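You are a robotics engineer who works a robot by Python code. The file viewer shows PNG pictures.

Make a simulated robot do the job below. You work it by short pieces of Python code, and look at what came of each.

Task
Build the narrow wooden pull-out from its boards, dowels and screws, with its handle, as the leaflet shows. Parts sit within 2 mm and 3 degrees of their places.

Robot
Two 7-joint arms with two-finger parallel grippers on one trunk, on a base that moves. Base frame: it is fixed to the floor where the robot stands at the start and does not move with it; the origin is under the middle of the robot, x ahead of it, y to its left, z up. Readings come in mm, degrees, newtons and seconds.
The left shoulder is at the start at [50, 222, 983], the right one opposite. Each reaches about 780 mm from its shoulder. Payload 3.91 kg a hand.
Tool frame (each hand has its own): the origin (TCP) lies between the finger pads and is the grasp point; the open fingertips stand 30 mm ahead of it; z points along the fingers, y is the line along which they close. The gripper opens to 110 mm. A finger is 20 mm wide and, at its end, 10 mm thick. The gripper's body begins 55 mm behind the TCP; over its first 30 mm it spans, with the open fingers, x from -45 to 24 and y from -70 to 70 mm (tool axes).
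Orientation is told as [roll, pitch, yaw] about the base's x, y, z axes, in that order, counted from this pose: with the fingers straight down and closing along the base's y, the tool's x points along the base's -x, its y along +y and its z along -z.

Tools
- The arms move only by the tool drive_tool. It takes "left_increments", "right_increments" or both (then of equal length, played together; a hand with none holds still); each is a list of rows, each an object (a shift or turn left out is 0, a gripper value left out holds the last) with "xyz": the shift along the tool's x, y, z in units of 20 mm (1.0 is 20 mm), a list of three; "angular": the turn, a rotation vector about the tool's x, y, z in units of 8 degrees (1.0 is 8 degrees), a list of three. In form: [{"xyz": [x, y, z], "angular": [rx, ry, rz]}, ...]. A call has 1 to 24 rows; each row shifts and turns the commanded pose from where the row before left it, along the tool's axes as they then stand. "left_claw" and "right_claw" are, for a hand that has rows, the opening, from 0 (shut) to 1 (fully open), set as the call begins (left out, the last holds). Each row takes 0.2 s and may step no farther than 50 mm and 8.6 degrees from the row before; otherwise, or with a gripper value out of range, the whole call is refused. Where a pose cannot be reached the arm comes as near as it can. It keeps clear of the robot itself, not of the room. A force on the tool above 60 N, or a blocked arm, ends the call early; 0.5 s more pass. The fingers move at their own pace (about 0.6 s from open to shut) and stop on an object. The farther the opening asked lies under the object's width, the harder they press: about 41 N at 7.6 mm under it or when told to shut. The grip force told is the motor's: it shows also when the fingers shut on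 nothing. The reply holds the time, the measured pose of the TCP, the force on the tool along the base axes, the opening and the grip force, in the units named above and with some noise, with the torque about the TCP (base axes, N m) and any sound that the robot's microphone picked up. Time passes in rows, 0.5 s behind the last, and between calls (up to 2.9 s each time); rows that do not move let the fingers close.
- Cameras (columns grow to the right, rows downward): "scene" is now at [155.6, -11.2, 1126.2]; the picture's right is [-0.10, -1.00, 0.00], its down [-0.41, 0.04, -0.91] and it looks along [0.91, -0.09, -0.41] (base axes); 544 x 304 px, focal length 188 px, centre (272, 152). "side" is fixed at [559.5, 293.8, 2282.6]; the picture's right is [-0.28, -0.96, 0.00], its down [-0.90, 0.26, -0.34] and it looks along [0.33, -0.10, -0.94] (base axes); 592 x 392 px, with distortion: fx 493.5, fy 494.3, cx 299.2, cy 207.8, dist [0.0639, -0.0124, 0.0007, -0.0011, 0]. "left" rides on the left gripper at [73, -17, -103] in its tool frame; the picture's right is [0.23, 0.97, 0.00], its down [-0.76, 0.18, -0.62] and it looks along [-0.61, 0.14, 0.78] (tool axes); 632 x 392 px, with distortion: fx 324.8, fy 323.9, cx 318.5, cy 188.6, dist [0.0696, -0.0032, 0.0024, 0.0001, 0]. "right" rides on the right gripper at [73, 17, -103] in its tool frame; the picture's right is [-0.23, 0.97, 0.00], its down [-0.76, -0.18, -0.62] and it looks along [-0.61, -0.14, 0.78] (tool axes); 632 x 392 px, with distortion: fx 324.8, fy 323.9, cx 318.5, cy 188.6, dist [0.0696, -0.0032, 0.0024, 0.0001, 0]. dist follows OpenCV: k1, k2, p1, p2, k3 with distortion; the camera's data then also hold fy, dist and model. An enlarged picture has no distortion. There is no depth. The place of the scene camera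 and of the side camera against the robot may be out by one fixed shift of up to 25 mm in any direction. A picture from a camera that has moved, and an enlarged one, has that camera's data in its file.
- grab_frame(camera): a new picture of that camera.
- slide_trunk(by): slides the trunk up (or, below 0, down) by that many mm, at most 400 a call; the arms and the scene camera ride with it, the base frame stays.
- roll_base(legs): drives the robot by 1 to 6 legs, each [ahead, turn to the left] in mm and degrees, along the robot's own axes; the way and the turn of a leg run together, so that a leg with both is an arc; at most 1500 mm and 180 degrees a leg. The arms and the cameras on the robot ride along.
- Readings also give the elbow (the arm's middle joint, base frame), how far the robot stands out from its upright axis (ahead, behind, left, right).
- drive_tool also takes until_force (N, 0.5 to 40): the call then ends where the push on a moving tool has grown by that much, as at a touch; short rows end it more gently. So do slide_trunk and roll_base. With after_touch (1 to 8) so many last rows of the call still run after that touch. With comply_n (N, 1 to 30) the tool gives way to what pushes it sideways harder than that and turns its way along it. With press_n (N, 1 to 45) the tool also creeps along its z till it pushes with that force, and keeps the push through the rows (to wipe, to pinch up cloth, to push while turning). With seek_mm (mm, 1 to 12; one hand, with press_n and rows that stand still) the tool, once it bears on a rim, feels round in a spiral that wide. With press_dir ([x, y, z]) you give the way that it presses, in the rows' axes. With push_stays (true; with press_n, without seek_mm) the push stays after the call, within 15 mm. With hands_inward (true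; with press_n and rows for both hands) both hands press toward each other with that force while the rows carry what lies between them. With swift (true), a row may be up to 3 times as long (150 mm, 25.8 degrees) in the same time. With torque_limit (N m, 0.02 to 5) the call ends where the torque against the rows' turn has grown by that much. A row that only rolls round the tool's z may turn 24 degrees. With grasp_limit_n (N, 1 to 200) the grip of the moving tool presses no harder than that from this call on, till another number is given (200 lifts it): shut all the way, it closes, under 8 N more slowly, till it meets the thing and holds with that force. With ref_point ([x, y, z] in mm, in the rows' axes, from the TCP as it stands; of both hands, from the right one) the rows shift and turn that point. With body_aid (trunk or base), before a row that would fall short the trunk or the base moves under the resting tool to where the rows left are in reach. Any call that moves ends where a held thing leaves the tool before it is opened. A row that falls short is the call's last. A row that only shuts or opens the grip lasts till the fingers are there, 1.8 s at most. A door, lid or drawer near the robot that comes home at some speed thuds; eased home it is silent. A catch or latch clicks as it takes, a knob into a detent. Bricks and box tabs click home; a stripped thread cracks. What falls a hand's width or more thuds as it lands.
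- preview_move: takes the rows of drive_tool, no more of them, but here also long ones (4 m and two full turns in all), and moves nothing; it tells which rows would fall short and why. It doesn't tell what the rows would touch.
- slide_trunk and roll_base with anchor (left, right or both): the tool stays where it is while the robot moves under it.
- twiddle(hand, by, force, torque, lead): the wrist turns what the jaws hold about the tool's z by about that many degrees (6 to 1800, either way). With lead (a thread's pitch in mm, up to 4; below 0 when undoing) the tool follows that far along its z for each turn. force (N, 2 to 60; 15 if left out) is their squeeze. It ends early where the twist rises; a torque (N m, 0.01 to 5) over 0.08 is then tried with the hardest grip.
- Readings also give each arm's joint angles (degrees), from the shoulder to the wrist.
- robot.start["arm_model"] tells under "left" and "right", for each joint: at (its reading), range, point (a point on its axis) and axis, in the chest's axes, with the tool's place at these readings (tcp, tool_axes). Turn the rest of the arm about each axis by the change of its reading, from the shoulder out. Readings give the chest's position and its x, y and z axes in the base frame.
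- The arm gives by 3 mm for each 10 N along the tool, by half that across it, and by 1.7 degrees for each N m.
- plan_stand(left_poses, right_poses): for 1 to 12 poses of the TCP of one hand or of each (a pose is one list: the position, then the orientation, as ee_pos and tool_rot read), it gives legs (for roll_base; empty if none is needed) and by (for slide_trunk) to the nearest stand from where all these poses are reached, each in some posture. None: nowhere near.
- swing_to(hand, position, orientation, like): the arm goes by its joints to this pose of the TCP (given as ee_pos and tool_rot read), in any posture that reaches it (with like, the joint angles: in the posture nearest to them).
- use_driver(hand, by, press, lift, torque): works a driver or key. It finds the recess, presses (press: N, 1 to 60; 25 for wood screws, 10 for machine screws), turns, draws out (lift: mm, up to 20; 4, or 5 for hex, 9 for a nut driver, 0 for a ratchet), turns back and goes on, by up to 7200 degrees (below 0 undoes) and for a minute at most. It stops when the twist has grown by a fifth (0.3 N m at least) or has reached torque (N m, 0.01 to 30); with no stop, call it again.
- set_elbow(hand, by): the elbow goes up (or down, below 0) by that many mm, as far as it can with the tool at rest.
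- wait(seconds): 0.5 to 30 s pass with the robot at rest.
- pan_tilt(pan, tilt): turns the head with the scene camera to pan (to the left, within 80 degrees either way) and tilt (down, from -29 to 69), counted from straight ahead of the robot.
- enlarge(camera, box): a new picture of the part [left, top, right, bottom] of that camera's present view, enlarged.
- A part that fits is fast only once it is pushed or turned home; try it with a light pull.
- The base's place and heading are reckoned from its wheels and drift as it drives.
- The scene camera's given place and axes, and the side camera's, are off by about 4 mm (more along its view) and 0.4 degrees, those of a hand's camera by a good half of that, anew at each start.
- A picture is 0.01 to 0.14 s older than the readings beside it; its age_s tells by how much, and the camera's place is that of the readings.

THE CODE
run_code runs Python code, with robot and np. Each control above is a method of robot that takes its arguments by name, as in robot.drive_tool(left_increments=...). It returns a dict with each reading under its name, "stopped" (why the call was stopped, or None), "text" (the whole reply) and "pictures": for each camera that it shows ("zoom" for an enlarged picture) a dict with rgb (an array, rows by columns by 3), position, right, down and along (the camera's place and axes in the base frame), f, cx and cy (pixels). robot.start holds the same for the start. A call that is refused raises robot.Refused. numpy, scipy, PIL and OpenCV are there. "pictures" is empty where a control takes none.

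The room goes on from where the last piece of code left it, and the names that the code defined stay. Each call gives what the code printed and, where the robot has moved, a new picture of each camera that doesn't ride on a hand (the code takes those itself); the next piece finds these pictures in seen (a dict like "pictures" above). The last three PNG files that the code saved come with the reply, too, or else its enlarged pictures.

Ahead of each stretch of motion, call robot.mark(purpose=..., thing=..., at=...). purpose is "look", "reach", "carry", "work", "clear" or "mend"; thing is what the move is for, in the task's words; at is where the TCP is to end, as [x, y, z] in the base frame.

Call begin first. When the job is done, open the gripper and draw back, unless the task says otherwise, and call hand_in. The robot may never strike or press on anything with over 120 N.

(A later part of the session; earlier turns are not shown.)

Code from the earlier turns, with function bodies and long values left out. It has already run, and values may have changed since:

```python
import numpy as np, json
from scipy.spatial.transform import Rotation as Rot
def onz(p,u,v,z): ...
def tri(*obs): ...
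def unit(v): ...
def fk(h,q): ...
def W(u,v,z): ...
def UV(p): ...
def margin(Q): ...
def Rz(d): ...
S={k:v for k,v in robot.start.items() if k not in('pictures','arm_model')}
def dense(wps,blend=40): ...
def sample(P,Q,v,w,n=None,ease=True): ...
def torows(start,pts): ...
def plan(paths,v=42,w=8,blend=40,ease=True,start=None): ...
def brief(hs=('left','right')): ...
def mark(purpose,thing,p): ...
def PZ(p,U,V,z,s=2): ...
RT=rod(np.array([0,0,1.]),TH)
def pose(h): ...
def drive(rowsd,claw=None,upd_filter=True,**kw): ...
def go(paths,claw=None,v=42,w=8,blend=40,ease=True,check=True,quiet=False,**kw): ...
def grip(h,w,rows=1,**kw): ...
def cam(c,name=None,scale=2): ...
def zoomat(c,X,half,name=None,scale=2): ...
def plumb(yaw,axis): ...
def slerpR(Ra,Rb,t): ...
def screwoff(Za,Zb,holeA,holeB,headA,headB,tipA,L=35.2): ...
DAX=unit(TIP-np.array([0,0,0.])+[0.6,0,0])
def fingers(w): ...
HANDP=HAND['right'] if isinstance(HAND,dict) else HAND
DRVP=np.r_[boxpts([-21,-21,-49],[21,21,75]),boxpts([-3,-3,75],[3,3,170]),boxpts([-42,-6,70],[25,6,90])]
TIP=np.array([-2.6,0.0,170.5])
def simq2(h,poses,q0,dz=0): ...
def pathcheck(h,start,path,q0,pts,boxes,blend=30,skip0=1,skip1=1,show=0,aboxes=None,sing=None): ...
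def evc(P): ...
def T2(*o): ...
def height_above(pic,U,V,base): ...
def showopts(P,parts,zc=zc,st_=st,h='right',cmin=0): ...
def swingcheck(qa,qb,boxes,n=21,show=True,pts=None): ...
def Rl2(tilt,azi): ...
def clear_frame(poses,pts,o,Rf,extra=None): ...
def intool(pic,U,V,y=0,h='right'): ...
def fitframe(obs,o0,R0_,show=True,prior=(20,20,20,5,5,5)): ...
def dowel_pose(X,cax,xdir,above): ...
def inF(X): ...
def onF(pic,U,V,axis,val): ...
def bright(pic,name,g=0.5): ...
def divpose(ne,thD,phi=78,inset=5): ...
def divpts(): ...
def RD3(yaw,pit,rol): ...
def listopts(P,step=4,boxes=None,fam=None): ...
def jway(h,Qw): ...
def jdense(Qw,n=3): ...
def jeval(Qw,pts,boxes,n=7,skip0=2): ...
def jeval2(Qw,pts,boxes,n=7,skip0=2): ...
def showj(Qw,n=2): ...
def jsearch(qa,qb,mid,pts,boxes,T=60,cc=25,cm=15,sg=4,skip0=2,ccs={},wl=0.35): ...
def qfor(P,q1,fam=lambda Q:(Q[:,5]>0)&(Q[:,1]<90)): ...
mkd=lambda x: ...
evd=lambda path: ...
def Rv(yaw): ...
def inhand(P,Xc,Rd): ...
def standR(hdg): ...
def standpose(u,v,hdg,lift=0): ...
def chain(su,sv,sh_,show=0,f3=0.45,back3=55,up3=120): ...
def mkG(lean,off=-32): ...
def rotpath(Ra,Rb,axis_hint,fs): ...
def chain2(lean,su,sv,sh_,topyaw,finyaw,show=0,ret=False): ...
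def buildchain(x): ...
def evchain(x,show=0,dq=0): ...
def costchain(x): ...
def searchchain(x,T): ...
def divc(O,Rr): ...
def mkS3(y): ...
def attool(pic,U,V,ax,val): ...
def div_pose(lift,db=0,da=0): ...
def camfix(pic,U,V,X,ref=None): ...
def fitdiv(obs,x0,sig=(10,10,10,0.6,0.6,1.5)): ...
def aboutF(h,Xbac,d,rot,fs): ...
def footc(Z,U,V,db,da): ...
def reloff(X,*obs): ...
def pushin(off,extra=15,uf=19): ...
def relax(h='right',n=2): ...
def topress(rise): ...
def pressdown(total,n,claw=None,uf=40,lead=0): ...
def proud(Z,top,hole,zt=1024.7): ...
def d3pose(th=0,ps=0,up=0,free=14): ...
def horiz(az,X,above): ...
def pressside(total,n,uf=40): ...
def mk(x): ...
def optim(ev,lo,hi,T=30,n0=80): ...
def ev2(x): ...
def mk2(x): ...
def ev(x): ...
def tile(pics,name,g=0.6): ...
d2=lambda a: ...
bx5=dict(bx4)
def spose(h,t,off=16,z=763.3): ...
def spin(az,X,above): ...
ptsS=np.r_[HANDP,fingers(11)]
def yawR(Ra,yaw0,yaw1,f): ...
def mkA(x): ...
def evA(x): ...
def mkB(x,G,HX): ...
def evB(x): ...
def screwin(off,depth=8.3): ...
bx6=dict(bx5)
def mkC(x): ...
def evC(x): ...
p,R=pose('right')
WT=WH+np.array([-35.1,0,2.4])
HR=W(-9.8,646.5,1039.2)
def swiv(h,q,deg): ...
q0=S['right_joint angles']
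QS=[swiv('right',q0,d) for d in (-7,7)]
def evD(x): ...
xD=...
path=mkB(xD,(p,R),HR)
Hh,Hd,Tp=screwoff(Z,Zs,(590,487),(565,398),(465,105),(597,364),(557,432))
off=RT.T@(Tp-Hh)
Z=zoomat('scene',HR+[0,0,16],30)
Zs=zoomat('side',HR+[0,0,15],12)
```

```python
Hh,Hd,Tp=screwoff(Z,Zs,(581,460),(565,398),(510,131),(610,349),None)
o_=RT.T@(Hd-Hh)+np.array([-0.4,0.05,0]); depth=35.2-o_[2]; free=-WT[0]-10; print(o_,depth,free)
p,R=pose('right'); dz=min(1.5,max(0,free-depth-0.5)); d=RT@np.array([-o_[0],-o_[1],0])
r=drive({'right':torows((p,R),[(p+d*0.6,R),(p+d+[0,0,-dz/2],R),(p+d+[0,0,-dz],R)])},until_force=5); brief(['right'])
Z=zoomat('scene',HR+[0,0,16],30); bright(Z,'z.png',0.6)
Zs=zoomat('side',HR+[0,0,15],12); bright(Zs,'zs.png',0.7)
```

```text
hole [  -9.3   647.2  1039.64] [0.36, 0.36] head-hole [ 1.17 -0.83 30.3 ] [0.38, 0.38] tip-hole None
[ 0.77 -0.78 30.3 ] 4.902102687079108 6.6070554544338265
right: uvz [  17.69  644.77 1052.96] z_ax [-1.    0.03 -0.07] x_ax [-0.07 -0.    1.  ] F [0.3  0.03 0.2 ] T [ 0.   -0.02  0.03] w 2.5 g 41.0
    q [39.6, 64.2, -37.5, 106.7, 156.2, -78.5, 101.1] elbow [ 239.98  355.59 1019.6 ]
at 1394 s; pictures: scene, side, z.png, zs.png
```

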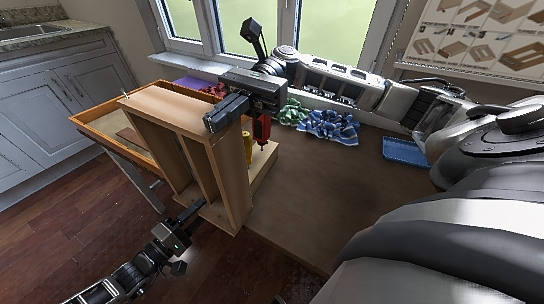

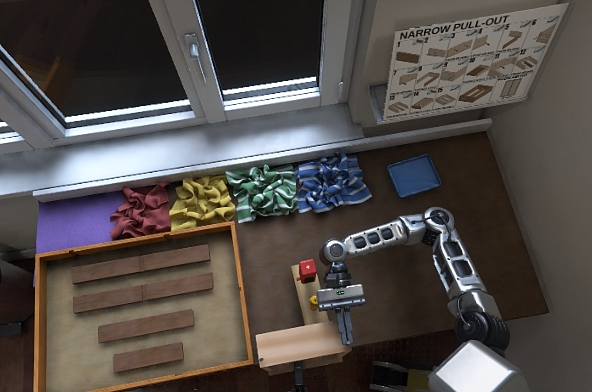

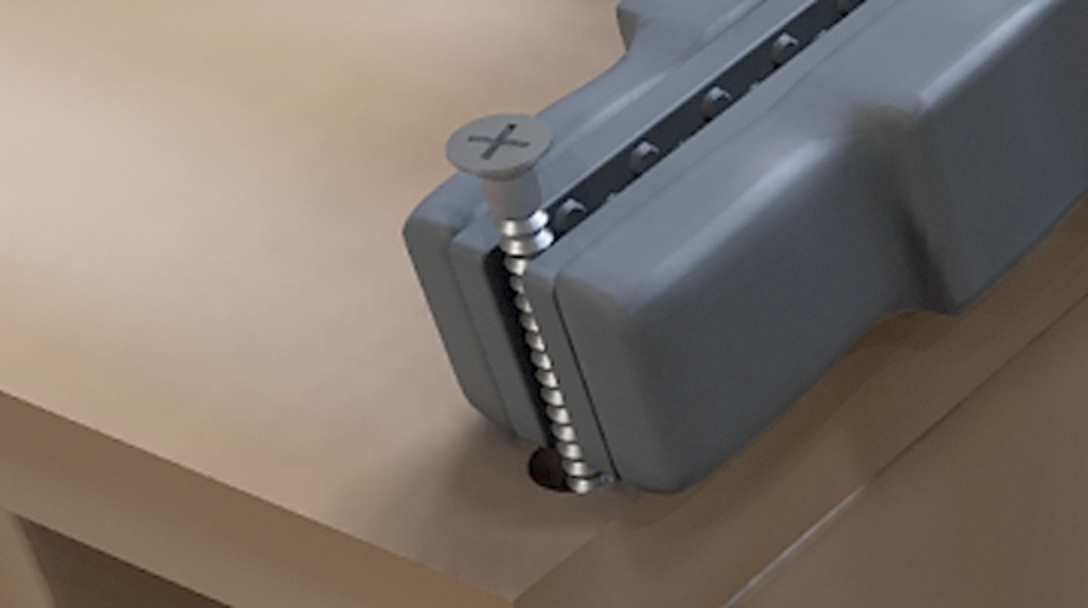

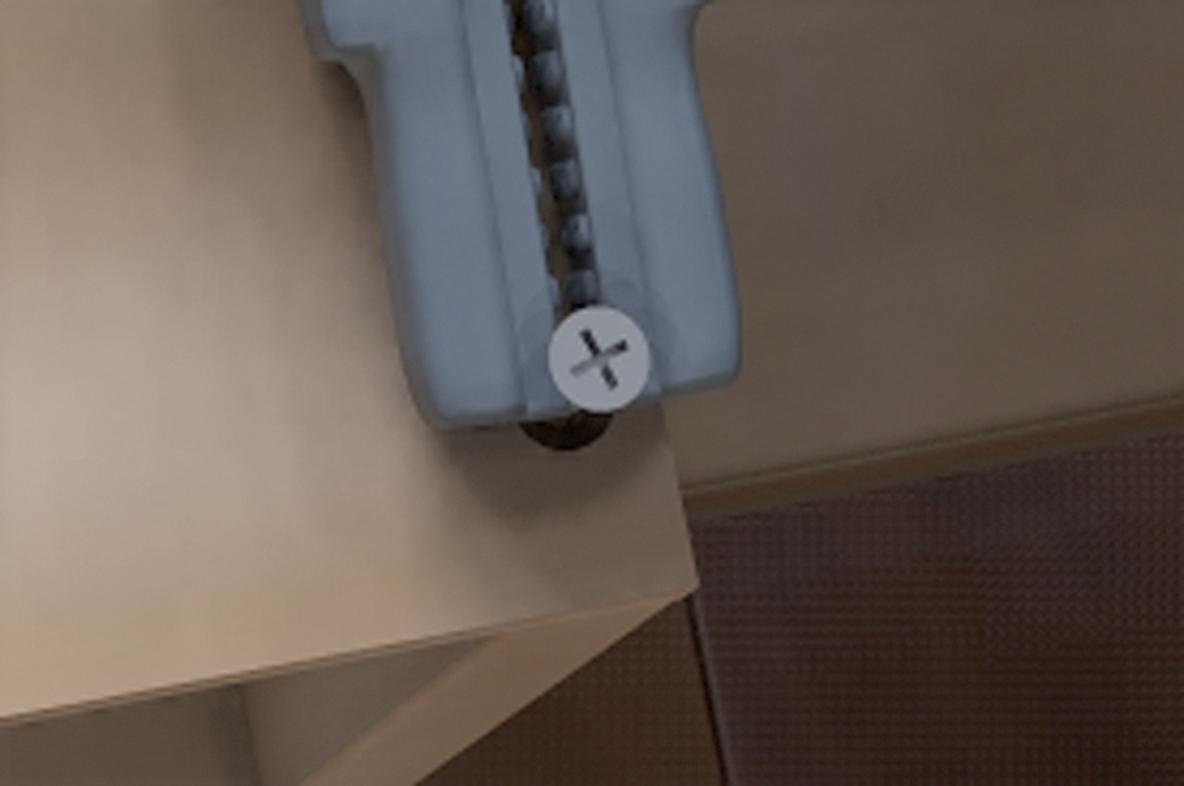

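```python
mark('clear','wood screw',pose('right')[0]+RT@np.array([30,0,15]))
grip('right',13,rows=2)
Z=zoomat('scene',HR+[0,0,16],30); bright(Z,'z.png',0.6)
Zd=zoomat('side',W(205,700,930),16,'zd.png')
Zd2=zoomat('scene',W(205,700,880),45); bright(Zd2,'zd2.png',0.6)
for n in ('DRV5','DRV4','DRVP','TIP','DAX'):
    v=globals().get(n); print(n, (UV(v[0]),RT.T@v[1]) if isinstance(v,tuple) else (v if np.size(v)<10 else (np.min(v,0),np.max(v,0))))
```

```text
right width 13.4 grip 0.0 F [-0.21  0.08  0.5 ] T [ 0.   -0.02 -0.01]
DRV5 (array([205.51, 700.29, 907.01]), array([[ 0.04, -1.  , -0.01],
       [-1.  , -0.04,  0.  ],
       [-0.01,  0.01, -1.  ]]))
DRV4 (array([204.31, 700.64, 906.11]), array([[ 0.04, -1.  , -0.01],
       [-1.  , -0.04,  0.  ],
       [-0.  ,  0.01, -1.  ]]))
DRVP (array([-42., -21., -49.]), array([ 25.,  21., 170.]))
TIP [ -2.6   0.  170.5]
DAX [-0.01  0.    1.  ]
at 1396 s; pictures: scene, side, z.png, zd.png, zd2.png
```

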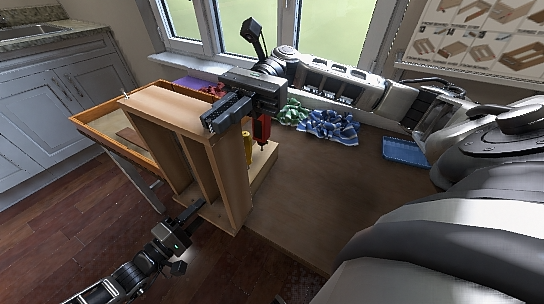

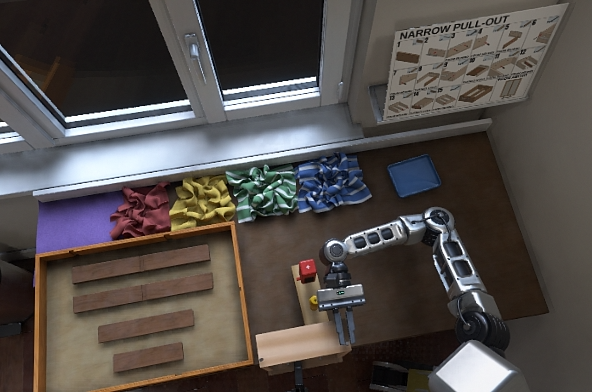

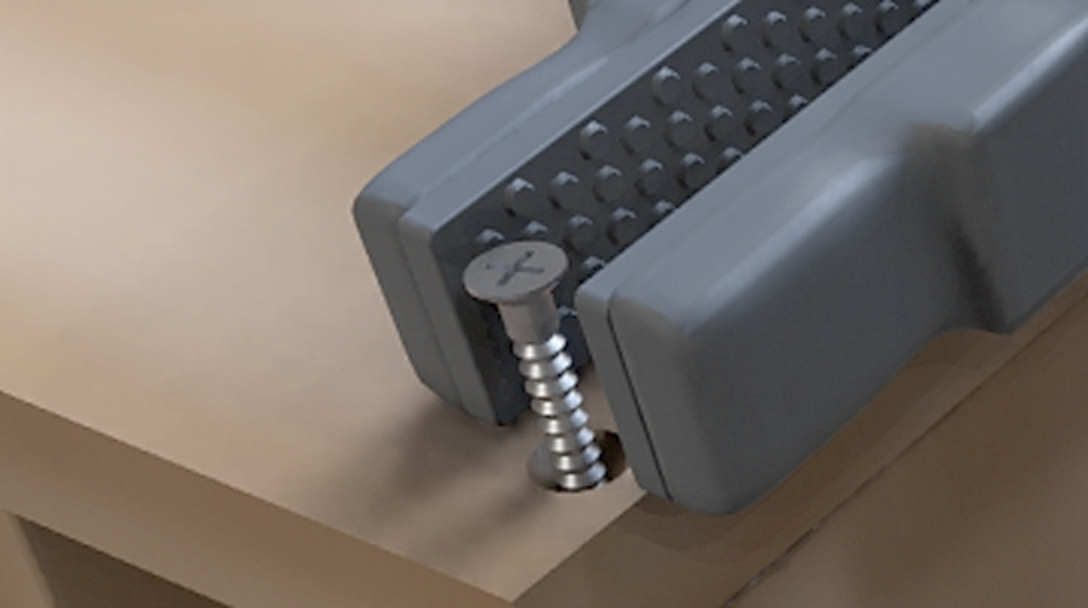

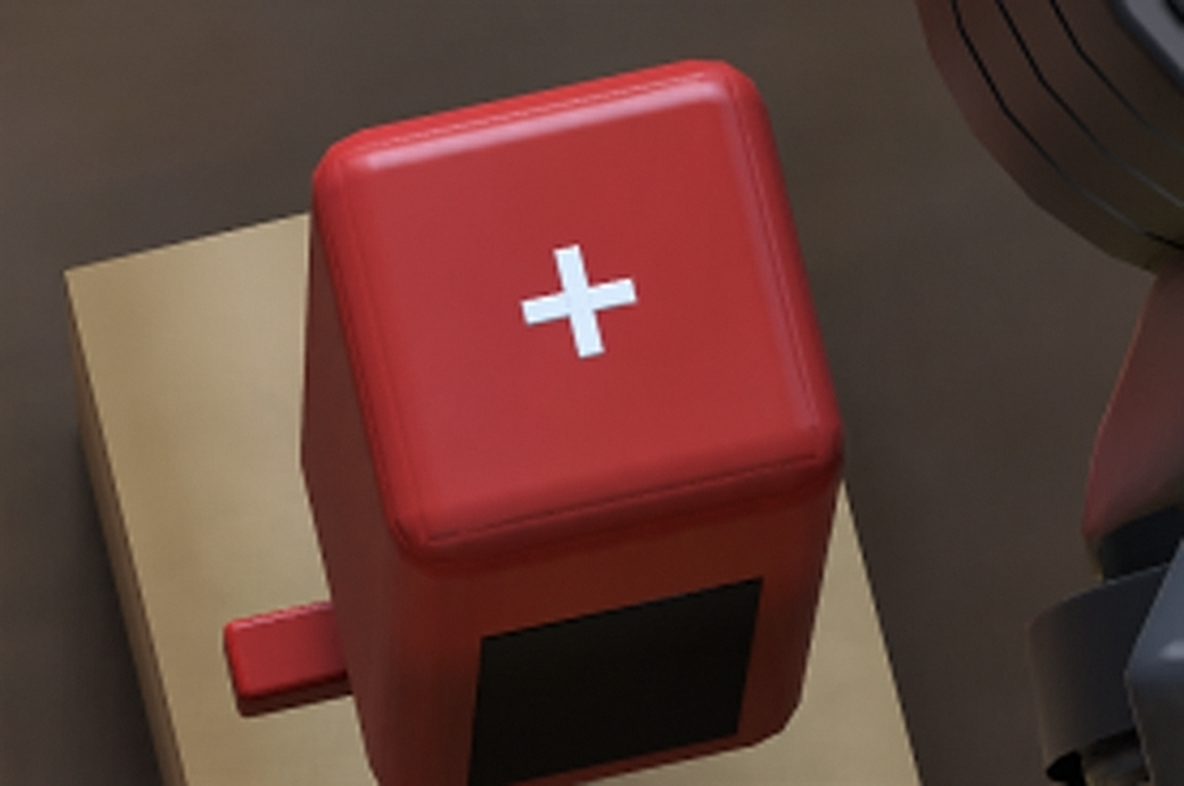

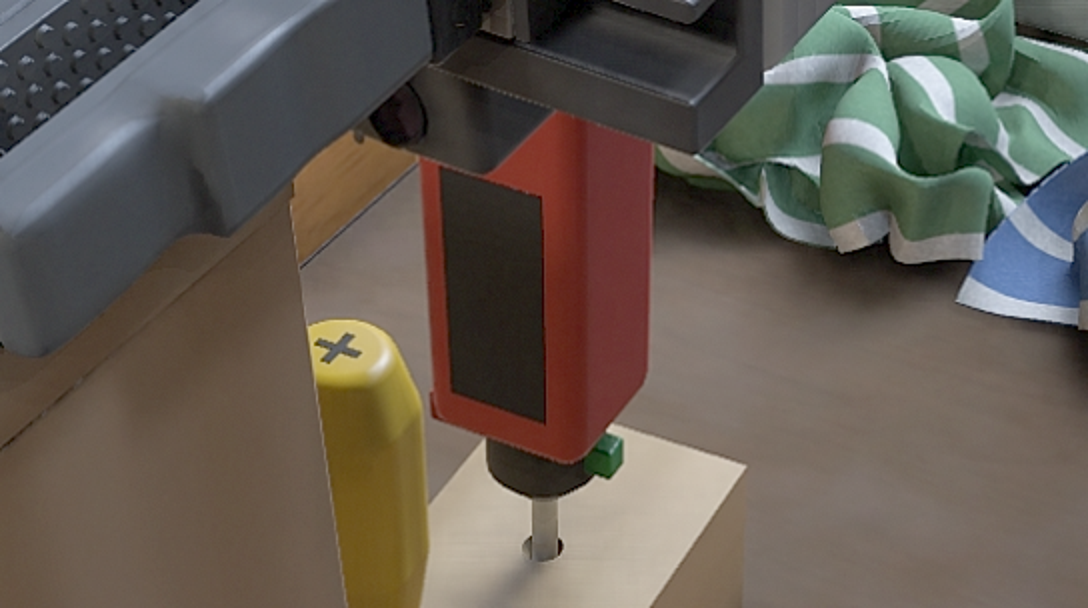

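```python
c=PZ(Zd,579,301,955); e1=PZ(Zd,430,540,953); e2=PZ(Zd,815,456,953); yawD=np.degrees(np.arctan2(*(e1-e2)[[1,0]])); print(c,yawD, 'hole',PZ(Zd2,543,547,800))
HdR=W(*PZ(Z,581,460,1039.7)); print(height_above(Z,516,268,UV(HdR)))
def drvpose(X,yaw,above):
    Rr=plumb(yaw,DAX); return X+[0,0,above]-Rr@TIP,Rr
for v in (560,600,647,690):
    print('v',v); listopts(drvpose(W(-9.3,v,1057.5),75,5),4,bx5)
```

```text
[208.05 701.26 955.  ] 92.68167034639757 hole [204.2  703.25 800.  ]
(np.float64(18.7087890394945), np.float64(0.830988281589963))
v 560
q6<0 14
    [ 147.   46.  -92.  109.  143. -112.   67.] [ 191.  390. 1303.] 230 3
    [ 152.   46.  -98.  109.  145. -110.   65.] [ 185.  378. 1312.] 230 5
    [ 161.   44. -109.  109.  147. -106.   59.] [ 171.  356. 1329.] 230 9
    [ -15.  137.   66.  109.  149. -104.   56.] [ 163.  345. 1338.] 230 10
    [ -4. 142.  52. 109. 154. -99.  47.] [ 132.  317. 1360.] 230 5
q6>0 14
    [ 147.   46.  -92.  109.  -37.  112. -113.] [ 191.  390. 1303.] 230 3
    [ 152.   46.  -98.  109.  -35.  110. -115.] [ 185.  378. 1312.] 230 5
    [ 161.   44. -109.  109.  -33.  106. -121.] [ 171.  356. 1329.] 230 9
    [ -15.  137.   66.  109.  -31.  104. -124.] [ 163.  345. 1338.] 230 10
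    [  -4.  142.   52.  109.  -26.   99. -133.] [ 132.  317. 1360.] 230 5
v 600
q6<0 14
    [ 142.   41.  -91.  103.  138. -111.   65.] [ 182.  420. 1305.] 230 4
    [ -34.  139.   83.  103.  140. -109.   62.] [ 177.  409. 1314.] 230 6
    [ 154.   40. -107.  103.  143. -105.   57.] [ 165.  389. 1332.] 230 10
    [ -22.  141.   68.  103.  145. -104.   54.] [ 157.  379. 1341.] 230 6
    [ 165.   36. -121.  103.  149. -100.   49.] [ 138.  361. 1357.] 230 5
q6>0 14
    [ 142.   41.  -91.  103.  -42.  111. -115.] [ 182.  420. 1305.] 230 4
    [ -34.  139.   83.  103.  -40.  109. -118.] [ 177.  409. 1314.] 230 6
    [ 154.   40. -107.  103.  -37.  105. -123.] [ 165.  389. 1332.] 230 10
    [ -22.  141.   68.  103.  -35.  104. -126.] [ 157.  379. 1341.] 230 6
    [ 165.   36. -121.  103.  -31.  100. -131.] [ 138.  361. 1357.] 230 5
v 647
q6<0 10
    [ 138.   36.  -92.   94.  133. -112.   61.] [ 169.  453. 1305.] 226 3
    [ 145.   35. -101.   94.  137. -107.   56.] [ 159.  435. 1324.] 230 8
    [ 151.   33. -111.   94.  141. -104.   52.] [ 146.  418. 1342.] 230 11
    [ 158.   31. -119.   94.  145. -100.   47.] [ 129.  403. 1359.] 230 12
    [ 163.   28. -128.   94.  150.  -97.   42.] [ 110.  389. 1374.] 230 7
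q6>0 10
    [ 138.   36.  -92.   94.  -47.  112. -119.] [ 169.  453. 1305.] 226 3
    [ 145.   35. -101.   94.  -43.  107. -124.] [ 159.  435. 1324.] 230 8
    [ 151.   33. -111.   94.  -39.  104. -128.] [ 146.  418. 1342.] 230 11
    [ 158.   31. -119.   94.  -35.  100. -133.] [ 129.  403. 1359.] 230 12
    [ 163.   28. -128.   94.  -30.   97. -138.] [ 110.  389. 1374.] 230 7
v 690
q6<0 12
    [ 137.   30.  -96.   85.  131. -110.   55.] [ 148.  475. 1313.] 221 5
    [ 146.   28. -110.   85.  138. -104.   49.] [ 132.  453. 1340.] 228 11
    [ 154.   24. -122.   85.  145.  -99.   42.] [ 108.  434. 1363.] 230 16
    [ 161.   20. -134.   85.  153.  -95.   35.] [  79.  419. 1383.] 230 9
q6>0 12
    [ 137.   30.  -96.   85.  -49.  110. -125.] [ 148.  475. 1313.] 221 5
    [ 146.   28. -110.   85.  -42.  104. -131.] [ 132.  453. 1340.] 228 11
    [ 154.   24. -122.   85.  -35.   99. -138.] [ 108.  434. 1363.] 230 16
    [ 161.   20. -134.   85.  -27.   95. -145.] [  79.  419. 1383.] 230 9
at 1396 s; pictures: none, as the robot has not moved
```

```python
p,R=pose('right'); pB=p-R[:,2]*24+[0,0,12]
topc=W(207.6,700.9,955); holec=W(204.3,703.0,800); axd=unit(holec-topc); print(RT.T@axd)
RG=Rv(92.7); w_=np.cross(RG@DAX/np.linalg.norm(DAX),axd); RG=Rot.from_rotvec(w_).as_matrix()@RG
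tipw=topc+axd*219.0
GD=(tipw-RG@TIP,RG); print(UV(GD[0]),RT.T@RG[:,2]); GDh=(GD[0]-RG[:,2]*88,RG)
bx7=dict(bx6); bx7['screwR']=([-14,642,1040],[-5,652,1059])
ptsD=np.r_[HANDP,fingers(64)]
HdR=W(-9.3,647.2,1058.2)
def mkE(x): return [(pB,R),(W(*x[0:3]),Rz(x[4])@slerpR(R,RG,x[3])),(W(*x[5:8]),Rz(x[9])@slerpR(R,RG,x[8])),GDh]
def mkF(y,G=GD):
    PD=drvpose(HdR,y[0],6)
    return [(G[0]-G[1][:,2]*95,G[1]),(W(*y[1:4]),G[1]),(PD[0]+RT@np.array([y[4],y[5],22]),PD[1]),PD]
q0=S['right_joint angles']; QS=[swiv('right',q0,d) for d in (-4,4)]
def evE(x):
    sc=[]
    for q in QS:
        o=pathcheck('right',(p,R),mkE(x),q,ptsD,bx5,skip0=3); j=np.abs(np.diff(o[4],axis=0)).max(); m=margin(o[4][3:]).min(); qe=o[4][-1]
        sc.append(min(m,o[1]-6,o[2]-15,11)-0.3*max(0,len(o[4])-30)-0.3*max(0,j-18)-0.1*max(0,95-qe[0]))
    return min(sc),o
xE=optim(evE,np.array([70,560,1040,0,-45,130,560,1000,0.4,-45]),np.array([220,760,1130,0.6,45,330,760,1100,1,45]),T=70,n0=120)
oE=pathcheck('right',(p,R),mkE(xE),q0,ptsD,bx5,skip0=3,show=12)
```

```text
[-0.02  0.01 -1.  ]
[206.62 700.54 906.52] [-0.02  0.   -1.  ]
[np.float64(8.1), np.float64(8.1), np.float64(8.1)] [  84.2   760.   1100.96    0.24  -11.67  130.    570.57 1076.63    0.93  -45.  ]
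   [  36.  648. 1064.] [ 40.  63. -35. 103. 156. -82. 103.] E [ 241.  359. 1021.] 8
   [  63.  703. 1084.] [ 57.  52. -38.  87. 145. -95. 104.] E [ 231.  432. 1026.] 19
   [  78.  742. 1096.] [  67.   44.  -41.   73.  137. -103.   99.] E [ 219.  481. 1046.] 12
   [  92.  727. 1097.] [  75.   47.  -49.   75.  133. -107.   92.] E [ 229.  474. 1078.] 8
   [ 102.  685. 1091.] [  83.   57.  -58.   87.  131. -107.   86.] E [ 246.  435. 1107.] 8
   [ 109.  657. 1088.] [  88.   62.  -64.   95.  128. -107.   83.] E [ 253.  408. 1123.] 8
   [ 119.  615. 1082.] [  98.   70.  -72.  107.  122. -107.   79.] E [ 256.  366. 1143.] 8
   [ 126.  587. 1079.] [ 108.   75.  -80.  116.  118. -107.   77.] E [ 255.  337. 1152.] 8
   [ 146.  597. 1060.] [ 110.   75.  -87.  116.  111. -105.   62.] E [ 255.  338. 1154.] 10
   [ 170.  636. 1035.] [ 106.   70.  -89.  108.  104. -102.   42.] E [ 255.  365. 1153.] 13
   [ 185.  662. 1019.] [ 104.   66.  -90.  102.  101. -100.   29.] E [ 254.  385. 1152.] 15
   [208. 700. 994.] [100.  61. -92.  93.  96. -96.   9.] E [ 250.  415. 1148.] 19
{'red': 17, 'sR': 38, 'sh': 31, 'backb': 22} arm 85 margin 8 n 30
at 1396 s; pictures: none, as the robot has not moved
```

```python
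def plen(p0_,path): 
    X=[p0_]+[w[0] for w in path]; return sum(np.linalg.norm(b-a) for a,b in zip(X[:-1],X[1:]))
def evE(x):
    sc=[]
    for q in QS:
        o=pathcheck('right',(p,R),mkE(x),q,ptsD,bx5,skip0=3); j=np.abs(np.diff(o[4],axis=0)).max(); m=margin(o[4][3:]).min(); qe=o[4][-1]
        sc.append(min(m,o[1]-8,o[2]-15,8)-0.3*max(0,len(o[4])-30)-0.3*max(0,j-18)-0.05*max(0,95-qe[0])-0.03*plen(p,mkE(x)))
    return min(sc),o
xE=optim(evE,np.array([50,600,1040,0,-45,110,600,1000,0.3,-45]),np.array([180,720,1110,0.7,45,260,720,1090,1,45]),T=60,n0=120)
oE=pathcheck('right',(p,R),mkE(xE),q0,ptsD,bx5,skip0=3,show=12)
ptsF=np.r_[HANDP,fingers(42),DRVP]
qG=simq2('right',[(GDh[0]+(GD[0]-GDh[0])*f,RG) for f in np.linspace(0,1,6)],oE[4][-1])[0][-1]; print(qG.round())
bxF={k:b for k,b in bx6.items() if k not in ('red','block')}
def evF(y):
    o=pathcheck('right',GD,mkF(y),qG,ptsF,bxF,skip0=3); j=np.abs(np.diff(o[4],axis=0)).max(); m=margin(o[4]).min()
    return min(m,o[1]-10,o[2]-15,8)-0.3*max(0,j-16)-0.02*plen(GD[0],mkF(y)),o
yF=optim(evF,np.array([60,110,620,1120,15,-15]),np.array([100,230,760,1260,60,30]),T=25,n0=50)
oF_=pathcheck('right',GD,mkF(yF),qG,ptsF,bxF,skip0=3,show=10)
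```

```text
[np.float64(0.6), np.float64(0.6), np.float64(0.6)] [ 108.63  648.57 1075.93    0.58  -20.34  177.31  686.82 1015.69    0.9     7.39]
   [  36.  644. 1063.] [ 40.  64. -34. 104. 156. -83. 103.] E [ 241.  356. 1021.] 8
   [  54.  645. 1068.] [ 46.  62. -34. 100. 151. -91. 102.] E [ 243.  372. 1028.] 13
   [  70.  646. 1071.] [  54.   60.  -35.   96.  143. -100.   98.] E [ 243.  394. 1037.] 15
   [  81.  647. 1072.] [  58.   58.  -35.   95.  137. -105.   94.] E [ 243.  406. 1045.] 10
   [  92.  647. 1074.] [  66.   60.  -43.   94.  134. -107.   87.] E [ 248.  407. 1068.] 8
   [ 109.  650. 1074.] [  81.   63.  -59.   94.  130. -107.   74.] E [ 253.  403. 1106.] 8
   [ 120.  655. 1066.] [  90.   62.  -71.   92.  128. -107.   62.] E [ 253.  407. 1127.] 8
   [ 137.  664. 1051.] [ 100.   60.  -85.   90.  124. -107.   45.] E [ 249.  416. 1150.] 8
   [ 148.  671. 1041.] [ 103.   59.  -90.   89.  120. -106.   35.] E [ 247.  422. 1157.] 9
   [ 159.  677. 1032.] [ 103.   58.  -91.   90.  115. -106.   26.] E [ 246.  426. 1158.] 9
   [ 179.  687. 1015.] [ 102.   58.  -91.   91.  106. -103.   13.] E [ 246.  427. 1156.] 12
   [208. 700. 994.] [101.  61. -93.  93.  97. -96.   9.] E [ 250.  415. 1149.] 19
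{'red': 17, 'sR': 30, 'sh': 26, 'backb': 16} arm 86 margin 8 n 27
[ 92.  61. -97.  94.  92. -84.   9.]
[np.float64(-1.5), np.float64(-1.5), np.float64(-1.6)] [  89.77  151.99  689.33 1120.     47.76    6.43]
   [207. 700. 928.] [ 94.  61. -96.  94.  93. -87.   9.] E [ 251.  414. 1129.] 28
   [208. 700. 971.] [ 98.  61. -94.  93.  95. -93.   9.] E [ 251.  414. 1142.] 22
   [ 202.  699. 1013.] [103.  60. -92.  93.  98. -99.  10.] E [ 249.  417. 1156.] 16
   [ 175.  694. 1072.] [ 109.   57.  -89.   94.  103. -106.   15.] E [ 243.  424. 1177.] 9
   [ 156.  690. 1110.] [ 118.   55.  -94.   93.  109. -107.   18.] E [ 235.  427. 1206.] 8
   [ 131.  683. 1145.] [ 128.   52. -100.   93.  116. -107.   21.] E [ 223.  425. 1239.] 8
   [ 105.  674. 1177.] [ 137.   48. -106.   93.  123. -107.   24.] E [ 207.  421. 1271.] 8
   [  64.  661. 1226.] [ 149.   40. -114.   90.  133. -107.   26.] E [ 173.  412. 1319.] 8
   [  31.  652. 1248.] [ 154.   35. -117.   90.  140. -106.   28.] E [ 148.  407. 1344.] 9
   [  -9.  646. 1235.] [ 155.   33. -115.   95.  143. -102.   34.] E [ 138.  410. 1352.] 13
{'yellow': 18, 'sR': 27, 'sh': 31, 'backb': 18} arm 134 margin 8 n 21
at 1396 s; pictures: none, as the robot has not moved
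```

```python
mark('reach','electric driver',GD[0])
path=mkE(xE)
rows=plan({'right':path},v=36,w=7,blend=22)['right']; print(len(rows))
r=drive({'right':rows},{'right':64}); brief(['right'])
Hc=cam('right'); bright(Hc,'h.png',0.7)
Zd2=zoomat('scene',W(205,700,940),45); bright(Zd2,'zd2.png',0.6)
Z=zoomat('scene',HR+[0,0,10],20); bright(Z,'z.png',0.6)
```

```text
21
right: uvz [206.6  699.62 995.38] z_ax [-0.02 -0.   -1.  ] x_ax [ 0.05 -1.   -0.  ] F [0.56 0.45 0.2 ] T [0.04 0.01 0.01] w 63.5 g 0.1
    q [91.2, 60.0, -79.6, 92.7, 92.3, -101.3, 9.4] elbow [ 251.38  418.57 1130.6 ]
at 1402 s; pictures: scene, side, h.png, zd2.png, z.png
```

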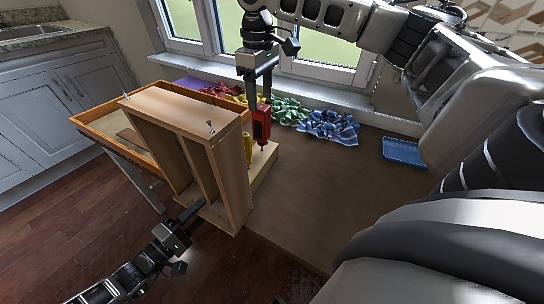

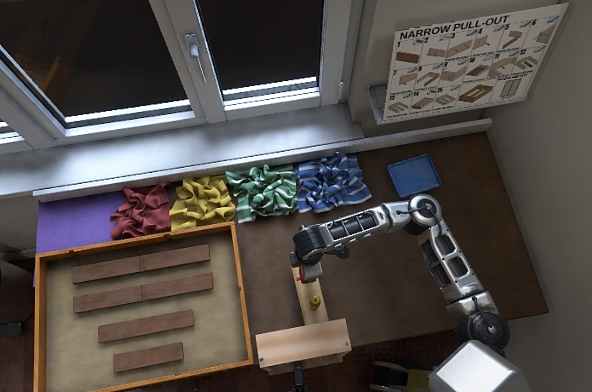

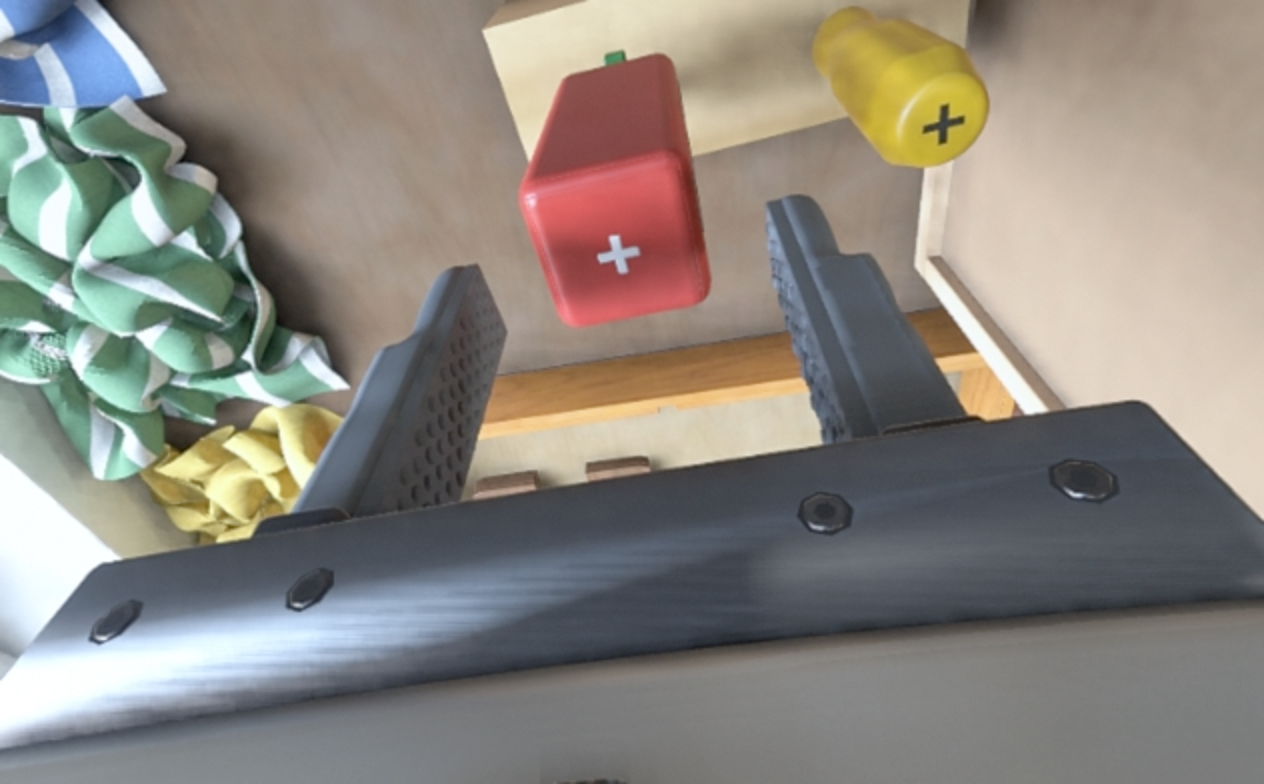

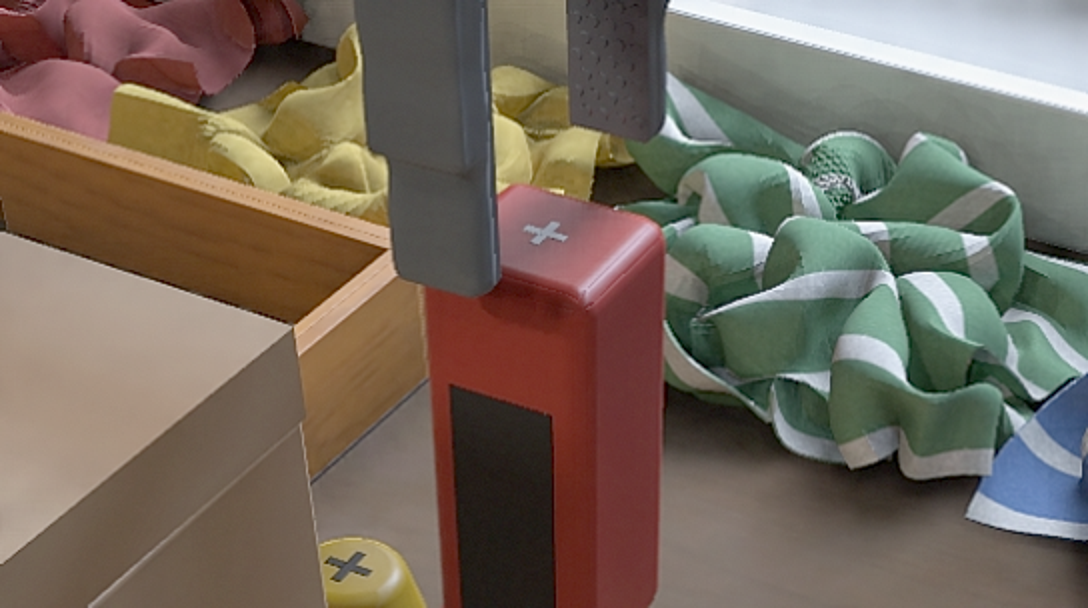

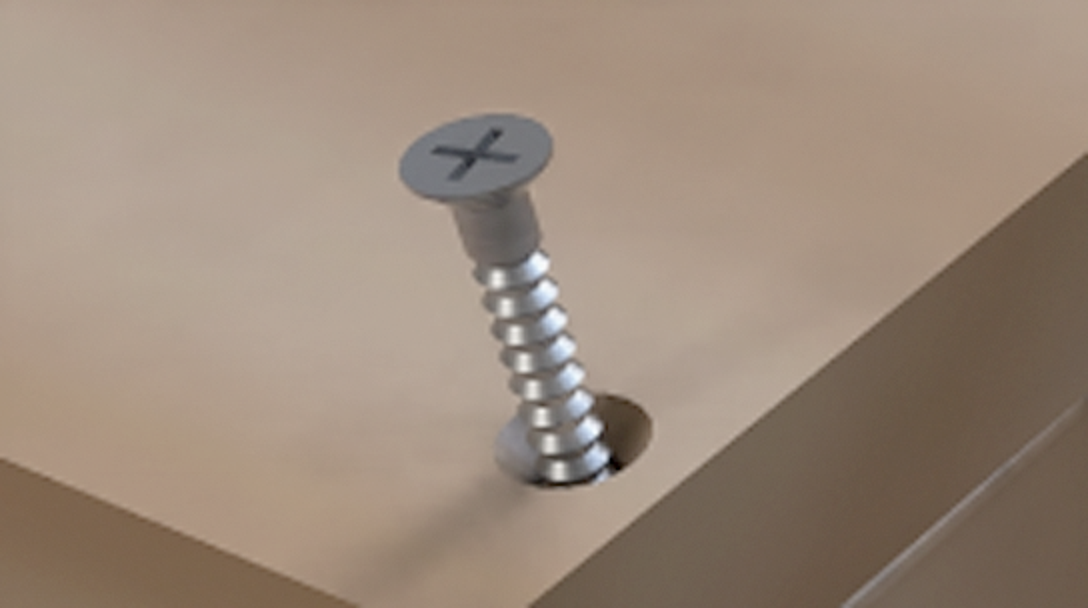

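```python
ZsR=zoomat('side',HR+[0,0,15],12); bright(ZsR,'zs.png',0.7); ZR=Z
p,R=pose('right'); tc=onz(Hc,619/2,255/2,955); print(UV(tc),R.T@(tc-p))
GD=(GD[0]+(tc-topc)*[1,1,0]*0.8,RG); print(UV(GD[0]))
p,R=pose('right')
pts=sample(*dense([(p,R),(GD[0]-RG[:,2]*60,RG),GD],10),17,5)[0]
r=drive({'right':torows((p,R),pts)}); brief(['right'])
Hc=cam('right'); bright(Hc,'h.png',0.7)
Zd2=zoomat('scene',W(205,700,900),55); bright(Zd2,'zd2.png',0.6)
```

```text
[208.19 700.65 955.  ] [-0.95 -2.43 40.34]
[207.09 700.34 906.52]
right: uvz [208.47 702.1  905.35] z_ax [-0.03  0.01 -1.  ] x_ax [ 0.04 -1.   -0.01] F [ 0.13 -0.29  0.5 ] T [-0.01 -0.01  0.01] w 63.5 g 0.2
    q [80.5, 60.8, -82.1, 93.1, 86.7, -89.2, 8.8] elbow [ 248.49  412.79 1097.8 ]
at 1407 s; pictures: scene, side, zs.png, h.png, zd2.png
```

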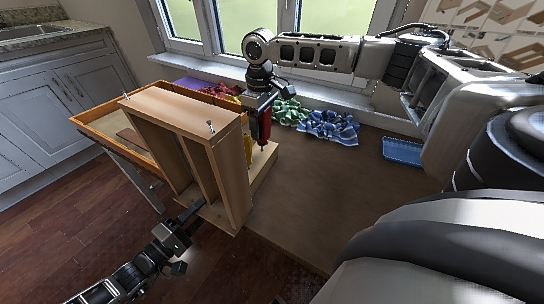

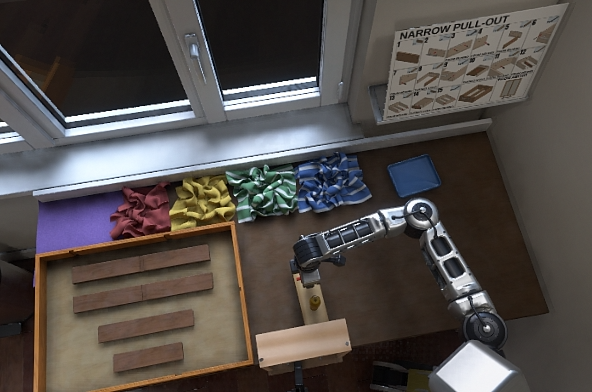

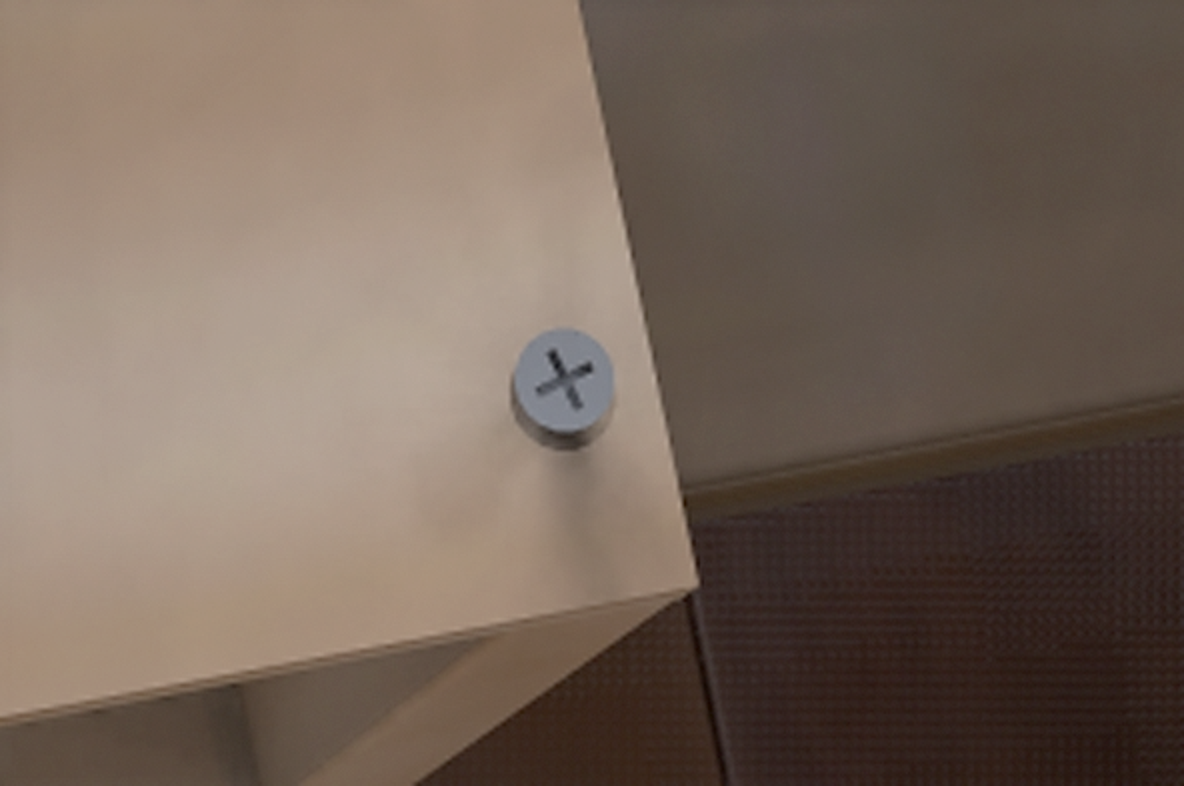

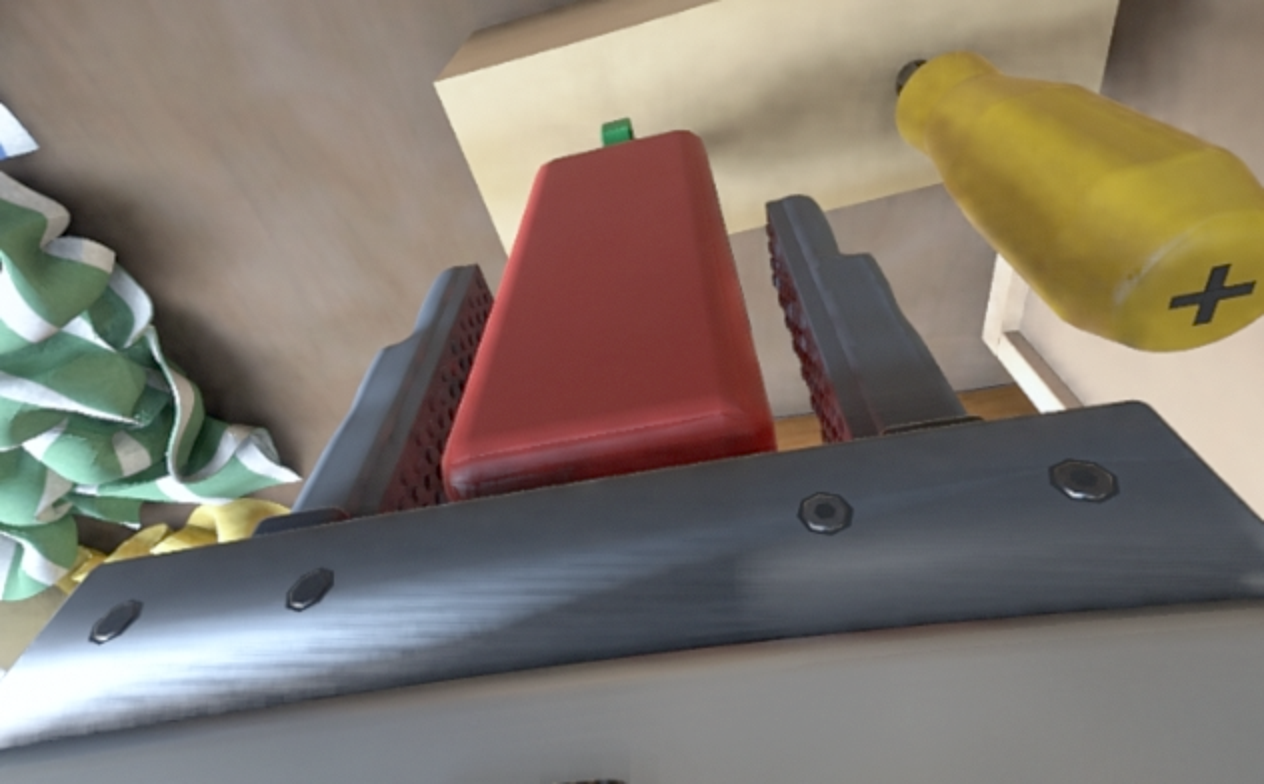

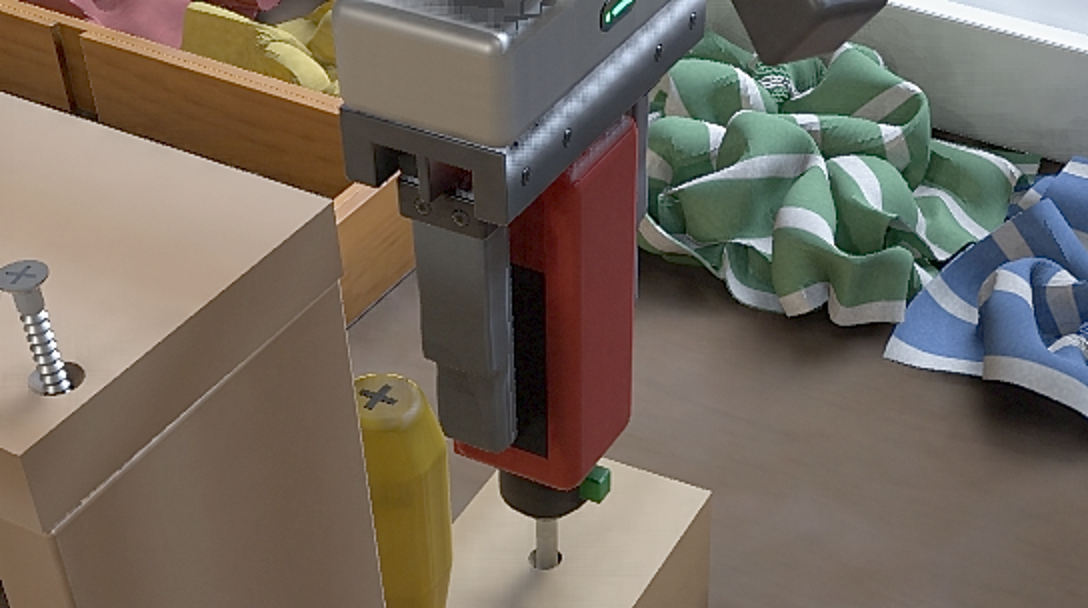

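```python
p,R=pose('right')
r=drive({'right':torows((p,R),[(p+RT@np.array([-1.0,-0.8,0.5]),R)])+[{}]*2},{'right':0}); brief(['right'])
p,R=pose('right'); GD6=(p.copy(),R.copy())
TIP=R.T@(tipw-p); DAX=R.T@axd; TIP[1]=0; DAX[1]=0; DAX=unit(DAX); print(TIP,DAX)
HdR,e=tri((ZR,476/2,157/2),(ZsR,564/2,380/2)); print('head',UV(HdR),e,'hole',T2((ZR,574,440),(ZsR,565,398)))
def mkF(y):
    PD=drvpose(HdR,y[0],7)
    return [(p-R[:,2]*92,R),(W(*y[1:4]),R),(PD[0]+RT@np.array([y[4],y[5],22]),PD[1]),PD]
q0=S['right_joint angles']
def evF(y):
    o=pathcheck('right',(p,R),mkF(y),q0,ptsF,bxF,skip0=3); j=np.abs(np.diff(o[4],axis=0)).max(); m=margin(o[4]).min()
    return min(m,o[1]-14,o[2]-15,8)-0.3*max(0,j-14)-0.02*plen(p,mkF(y)),o
yF=optim(evF,np.array([70,130,640,1100,30,-15]),np.array([100,230,760,1260,70,30]),T=15,n0=40)
oF_=pathcheck('right',(p,R),mkF(yF),q0,ptsF,bxF,skip0=3,show=10)
```

```text
right: uvz [207.72 700.98 905.48] z_ax [-0.02  0.01 -1.  ] x_ax [ 0.04 -1.   -0.01] F [-1.81  2.25 -0.6 ] T [ 0.03 -0.01  0.  ] w 41.9 g 40.5
    q [80.4, 61.3, -82.0, 93.8, 86.6, -89.0, 9.0] elbow [ 253.04  412.39 1094.8 ]
[ -1.15   0.   169.5 ] [-0.  0.  1.]
head [  -9.05  648.96 1057.34] [0.41, 0.41] hole (array([  -9.31,  647.22, 1039.72]), [0.37, 0.37])
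[np.float64(-1.9), np.float64(-1.9), np.float64(-1.9)] [  95.96  154.16  690.16 1125.16   54.95   17.63]
   [208. 701. 927.] [ 83.  61. -81.  94.  88. -92.   9.] E [ 251.  413. 1104.] 23
   [209. 700. 971.] [ 87.  61. -79.  93.  90. -98.   9.] E [ 251.  415. 1118.] 17
   [ 202.  699. 1013.] [  92.   60.  -77.   93.   93. -103.   11.] E [ 250.  420. 1131.] 12
   [ 177.  694. 1073.] [ 105.   58.  -83.   94.  101. -107.   15.] E [ 244.  427. 1169.] 8
   [ 159.  691. 1112.] [ 117.   55.  -92.   93.  108. -108.   17.] E [ 236.  427. 1205.] 7
   [ 135.  686. 1148.] [ 127.   52. -100.   92.  115. -107.   19.] E [ 223.  426. 1240.] 8
   [ 108.  680. 1181.] [ 136.   47. -106.   92.  122. -107.   20.] E [ 206.  424. 1274.] 8
   [  66.  671. 1231.] [ 148.   39. -114.   88.  133. -107.   20.] E [ 169.  419. 1323.] 8
   [  30.  661. 1248.] [ 153.   35. -116.   89.  139. -106.   22.] E [ 148.  415. 1344.] 9
   [  -9.  648. 1234.] [ 154.   33. -114.   95.  142. -102.   29.] E [ 141.  413. 1350.] 13
{'yellow': 21, 'sR': 35, 'sh': 36, 'backb': 24} arm 135 margin 7 n 21
at 1410 s; pictures: scene, side
```

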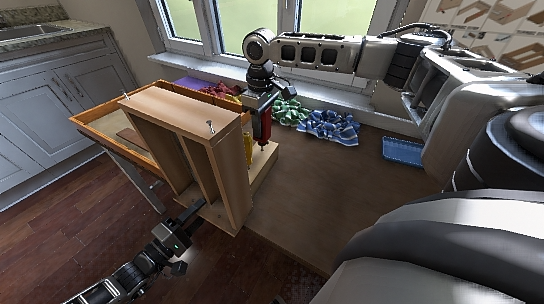

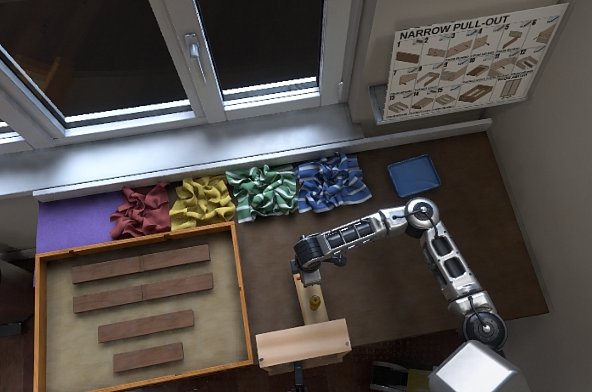

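```python
path=mkF(yF); path[0]=(p-R[:,2]*98,R)
mark('carry','electric driver',path[-1][0])
go({'right':path},v=28,w=6,blend=24)
Z=zoomat('scene',HdR+[0,0,2],24); bright(Z,'z.png',0.6)
Hc=zoomat('right',HdR+[0,0,2],40); bright(Hc,'hc.png',0.7)
Lc=cam('left'); bright(Lc,'l.png',0.7)
```

```text
right: uvz [ -11.22  647.32 1233.15] z_ax [-0. -0. -1.] x_ax [ 0.1  -0.99  0.  ] F [-0.25 -0.52 -3.2 ] T [0.02 0.03 0.02] w 41.9 g 41.1
    q [145.3, 35.5, -101.7, 95.2, 137.1, -107.0, 35.7] elbow [ 158.38  436.71 1327.7 ]
at 1414 s; pictures: scene, side, z.png, hc.png, l.png
```

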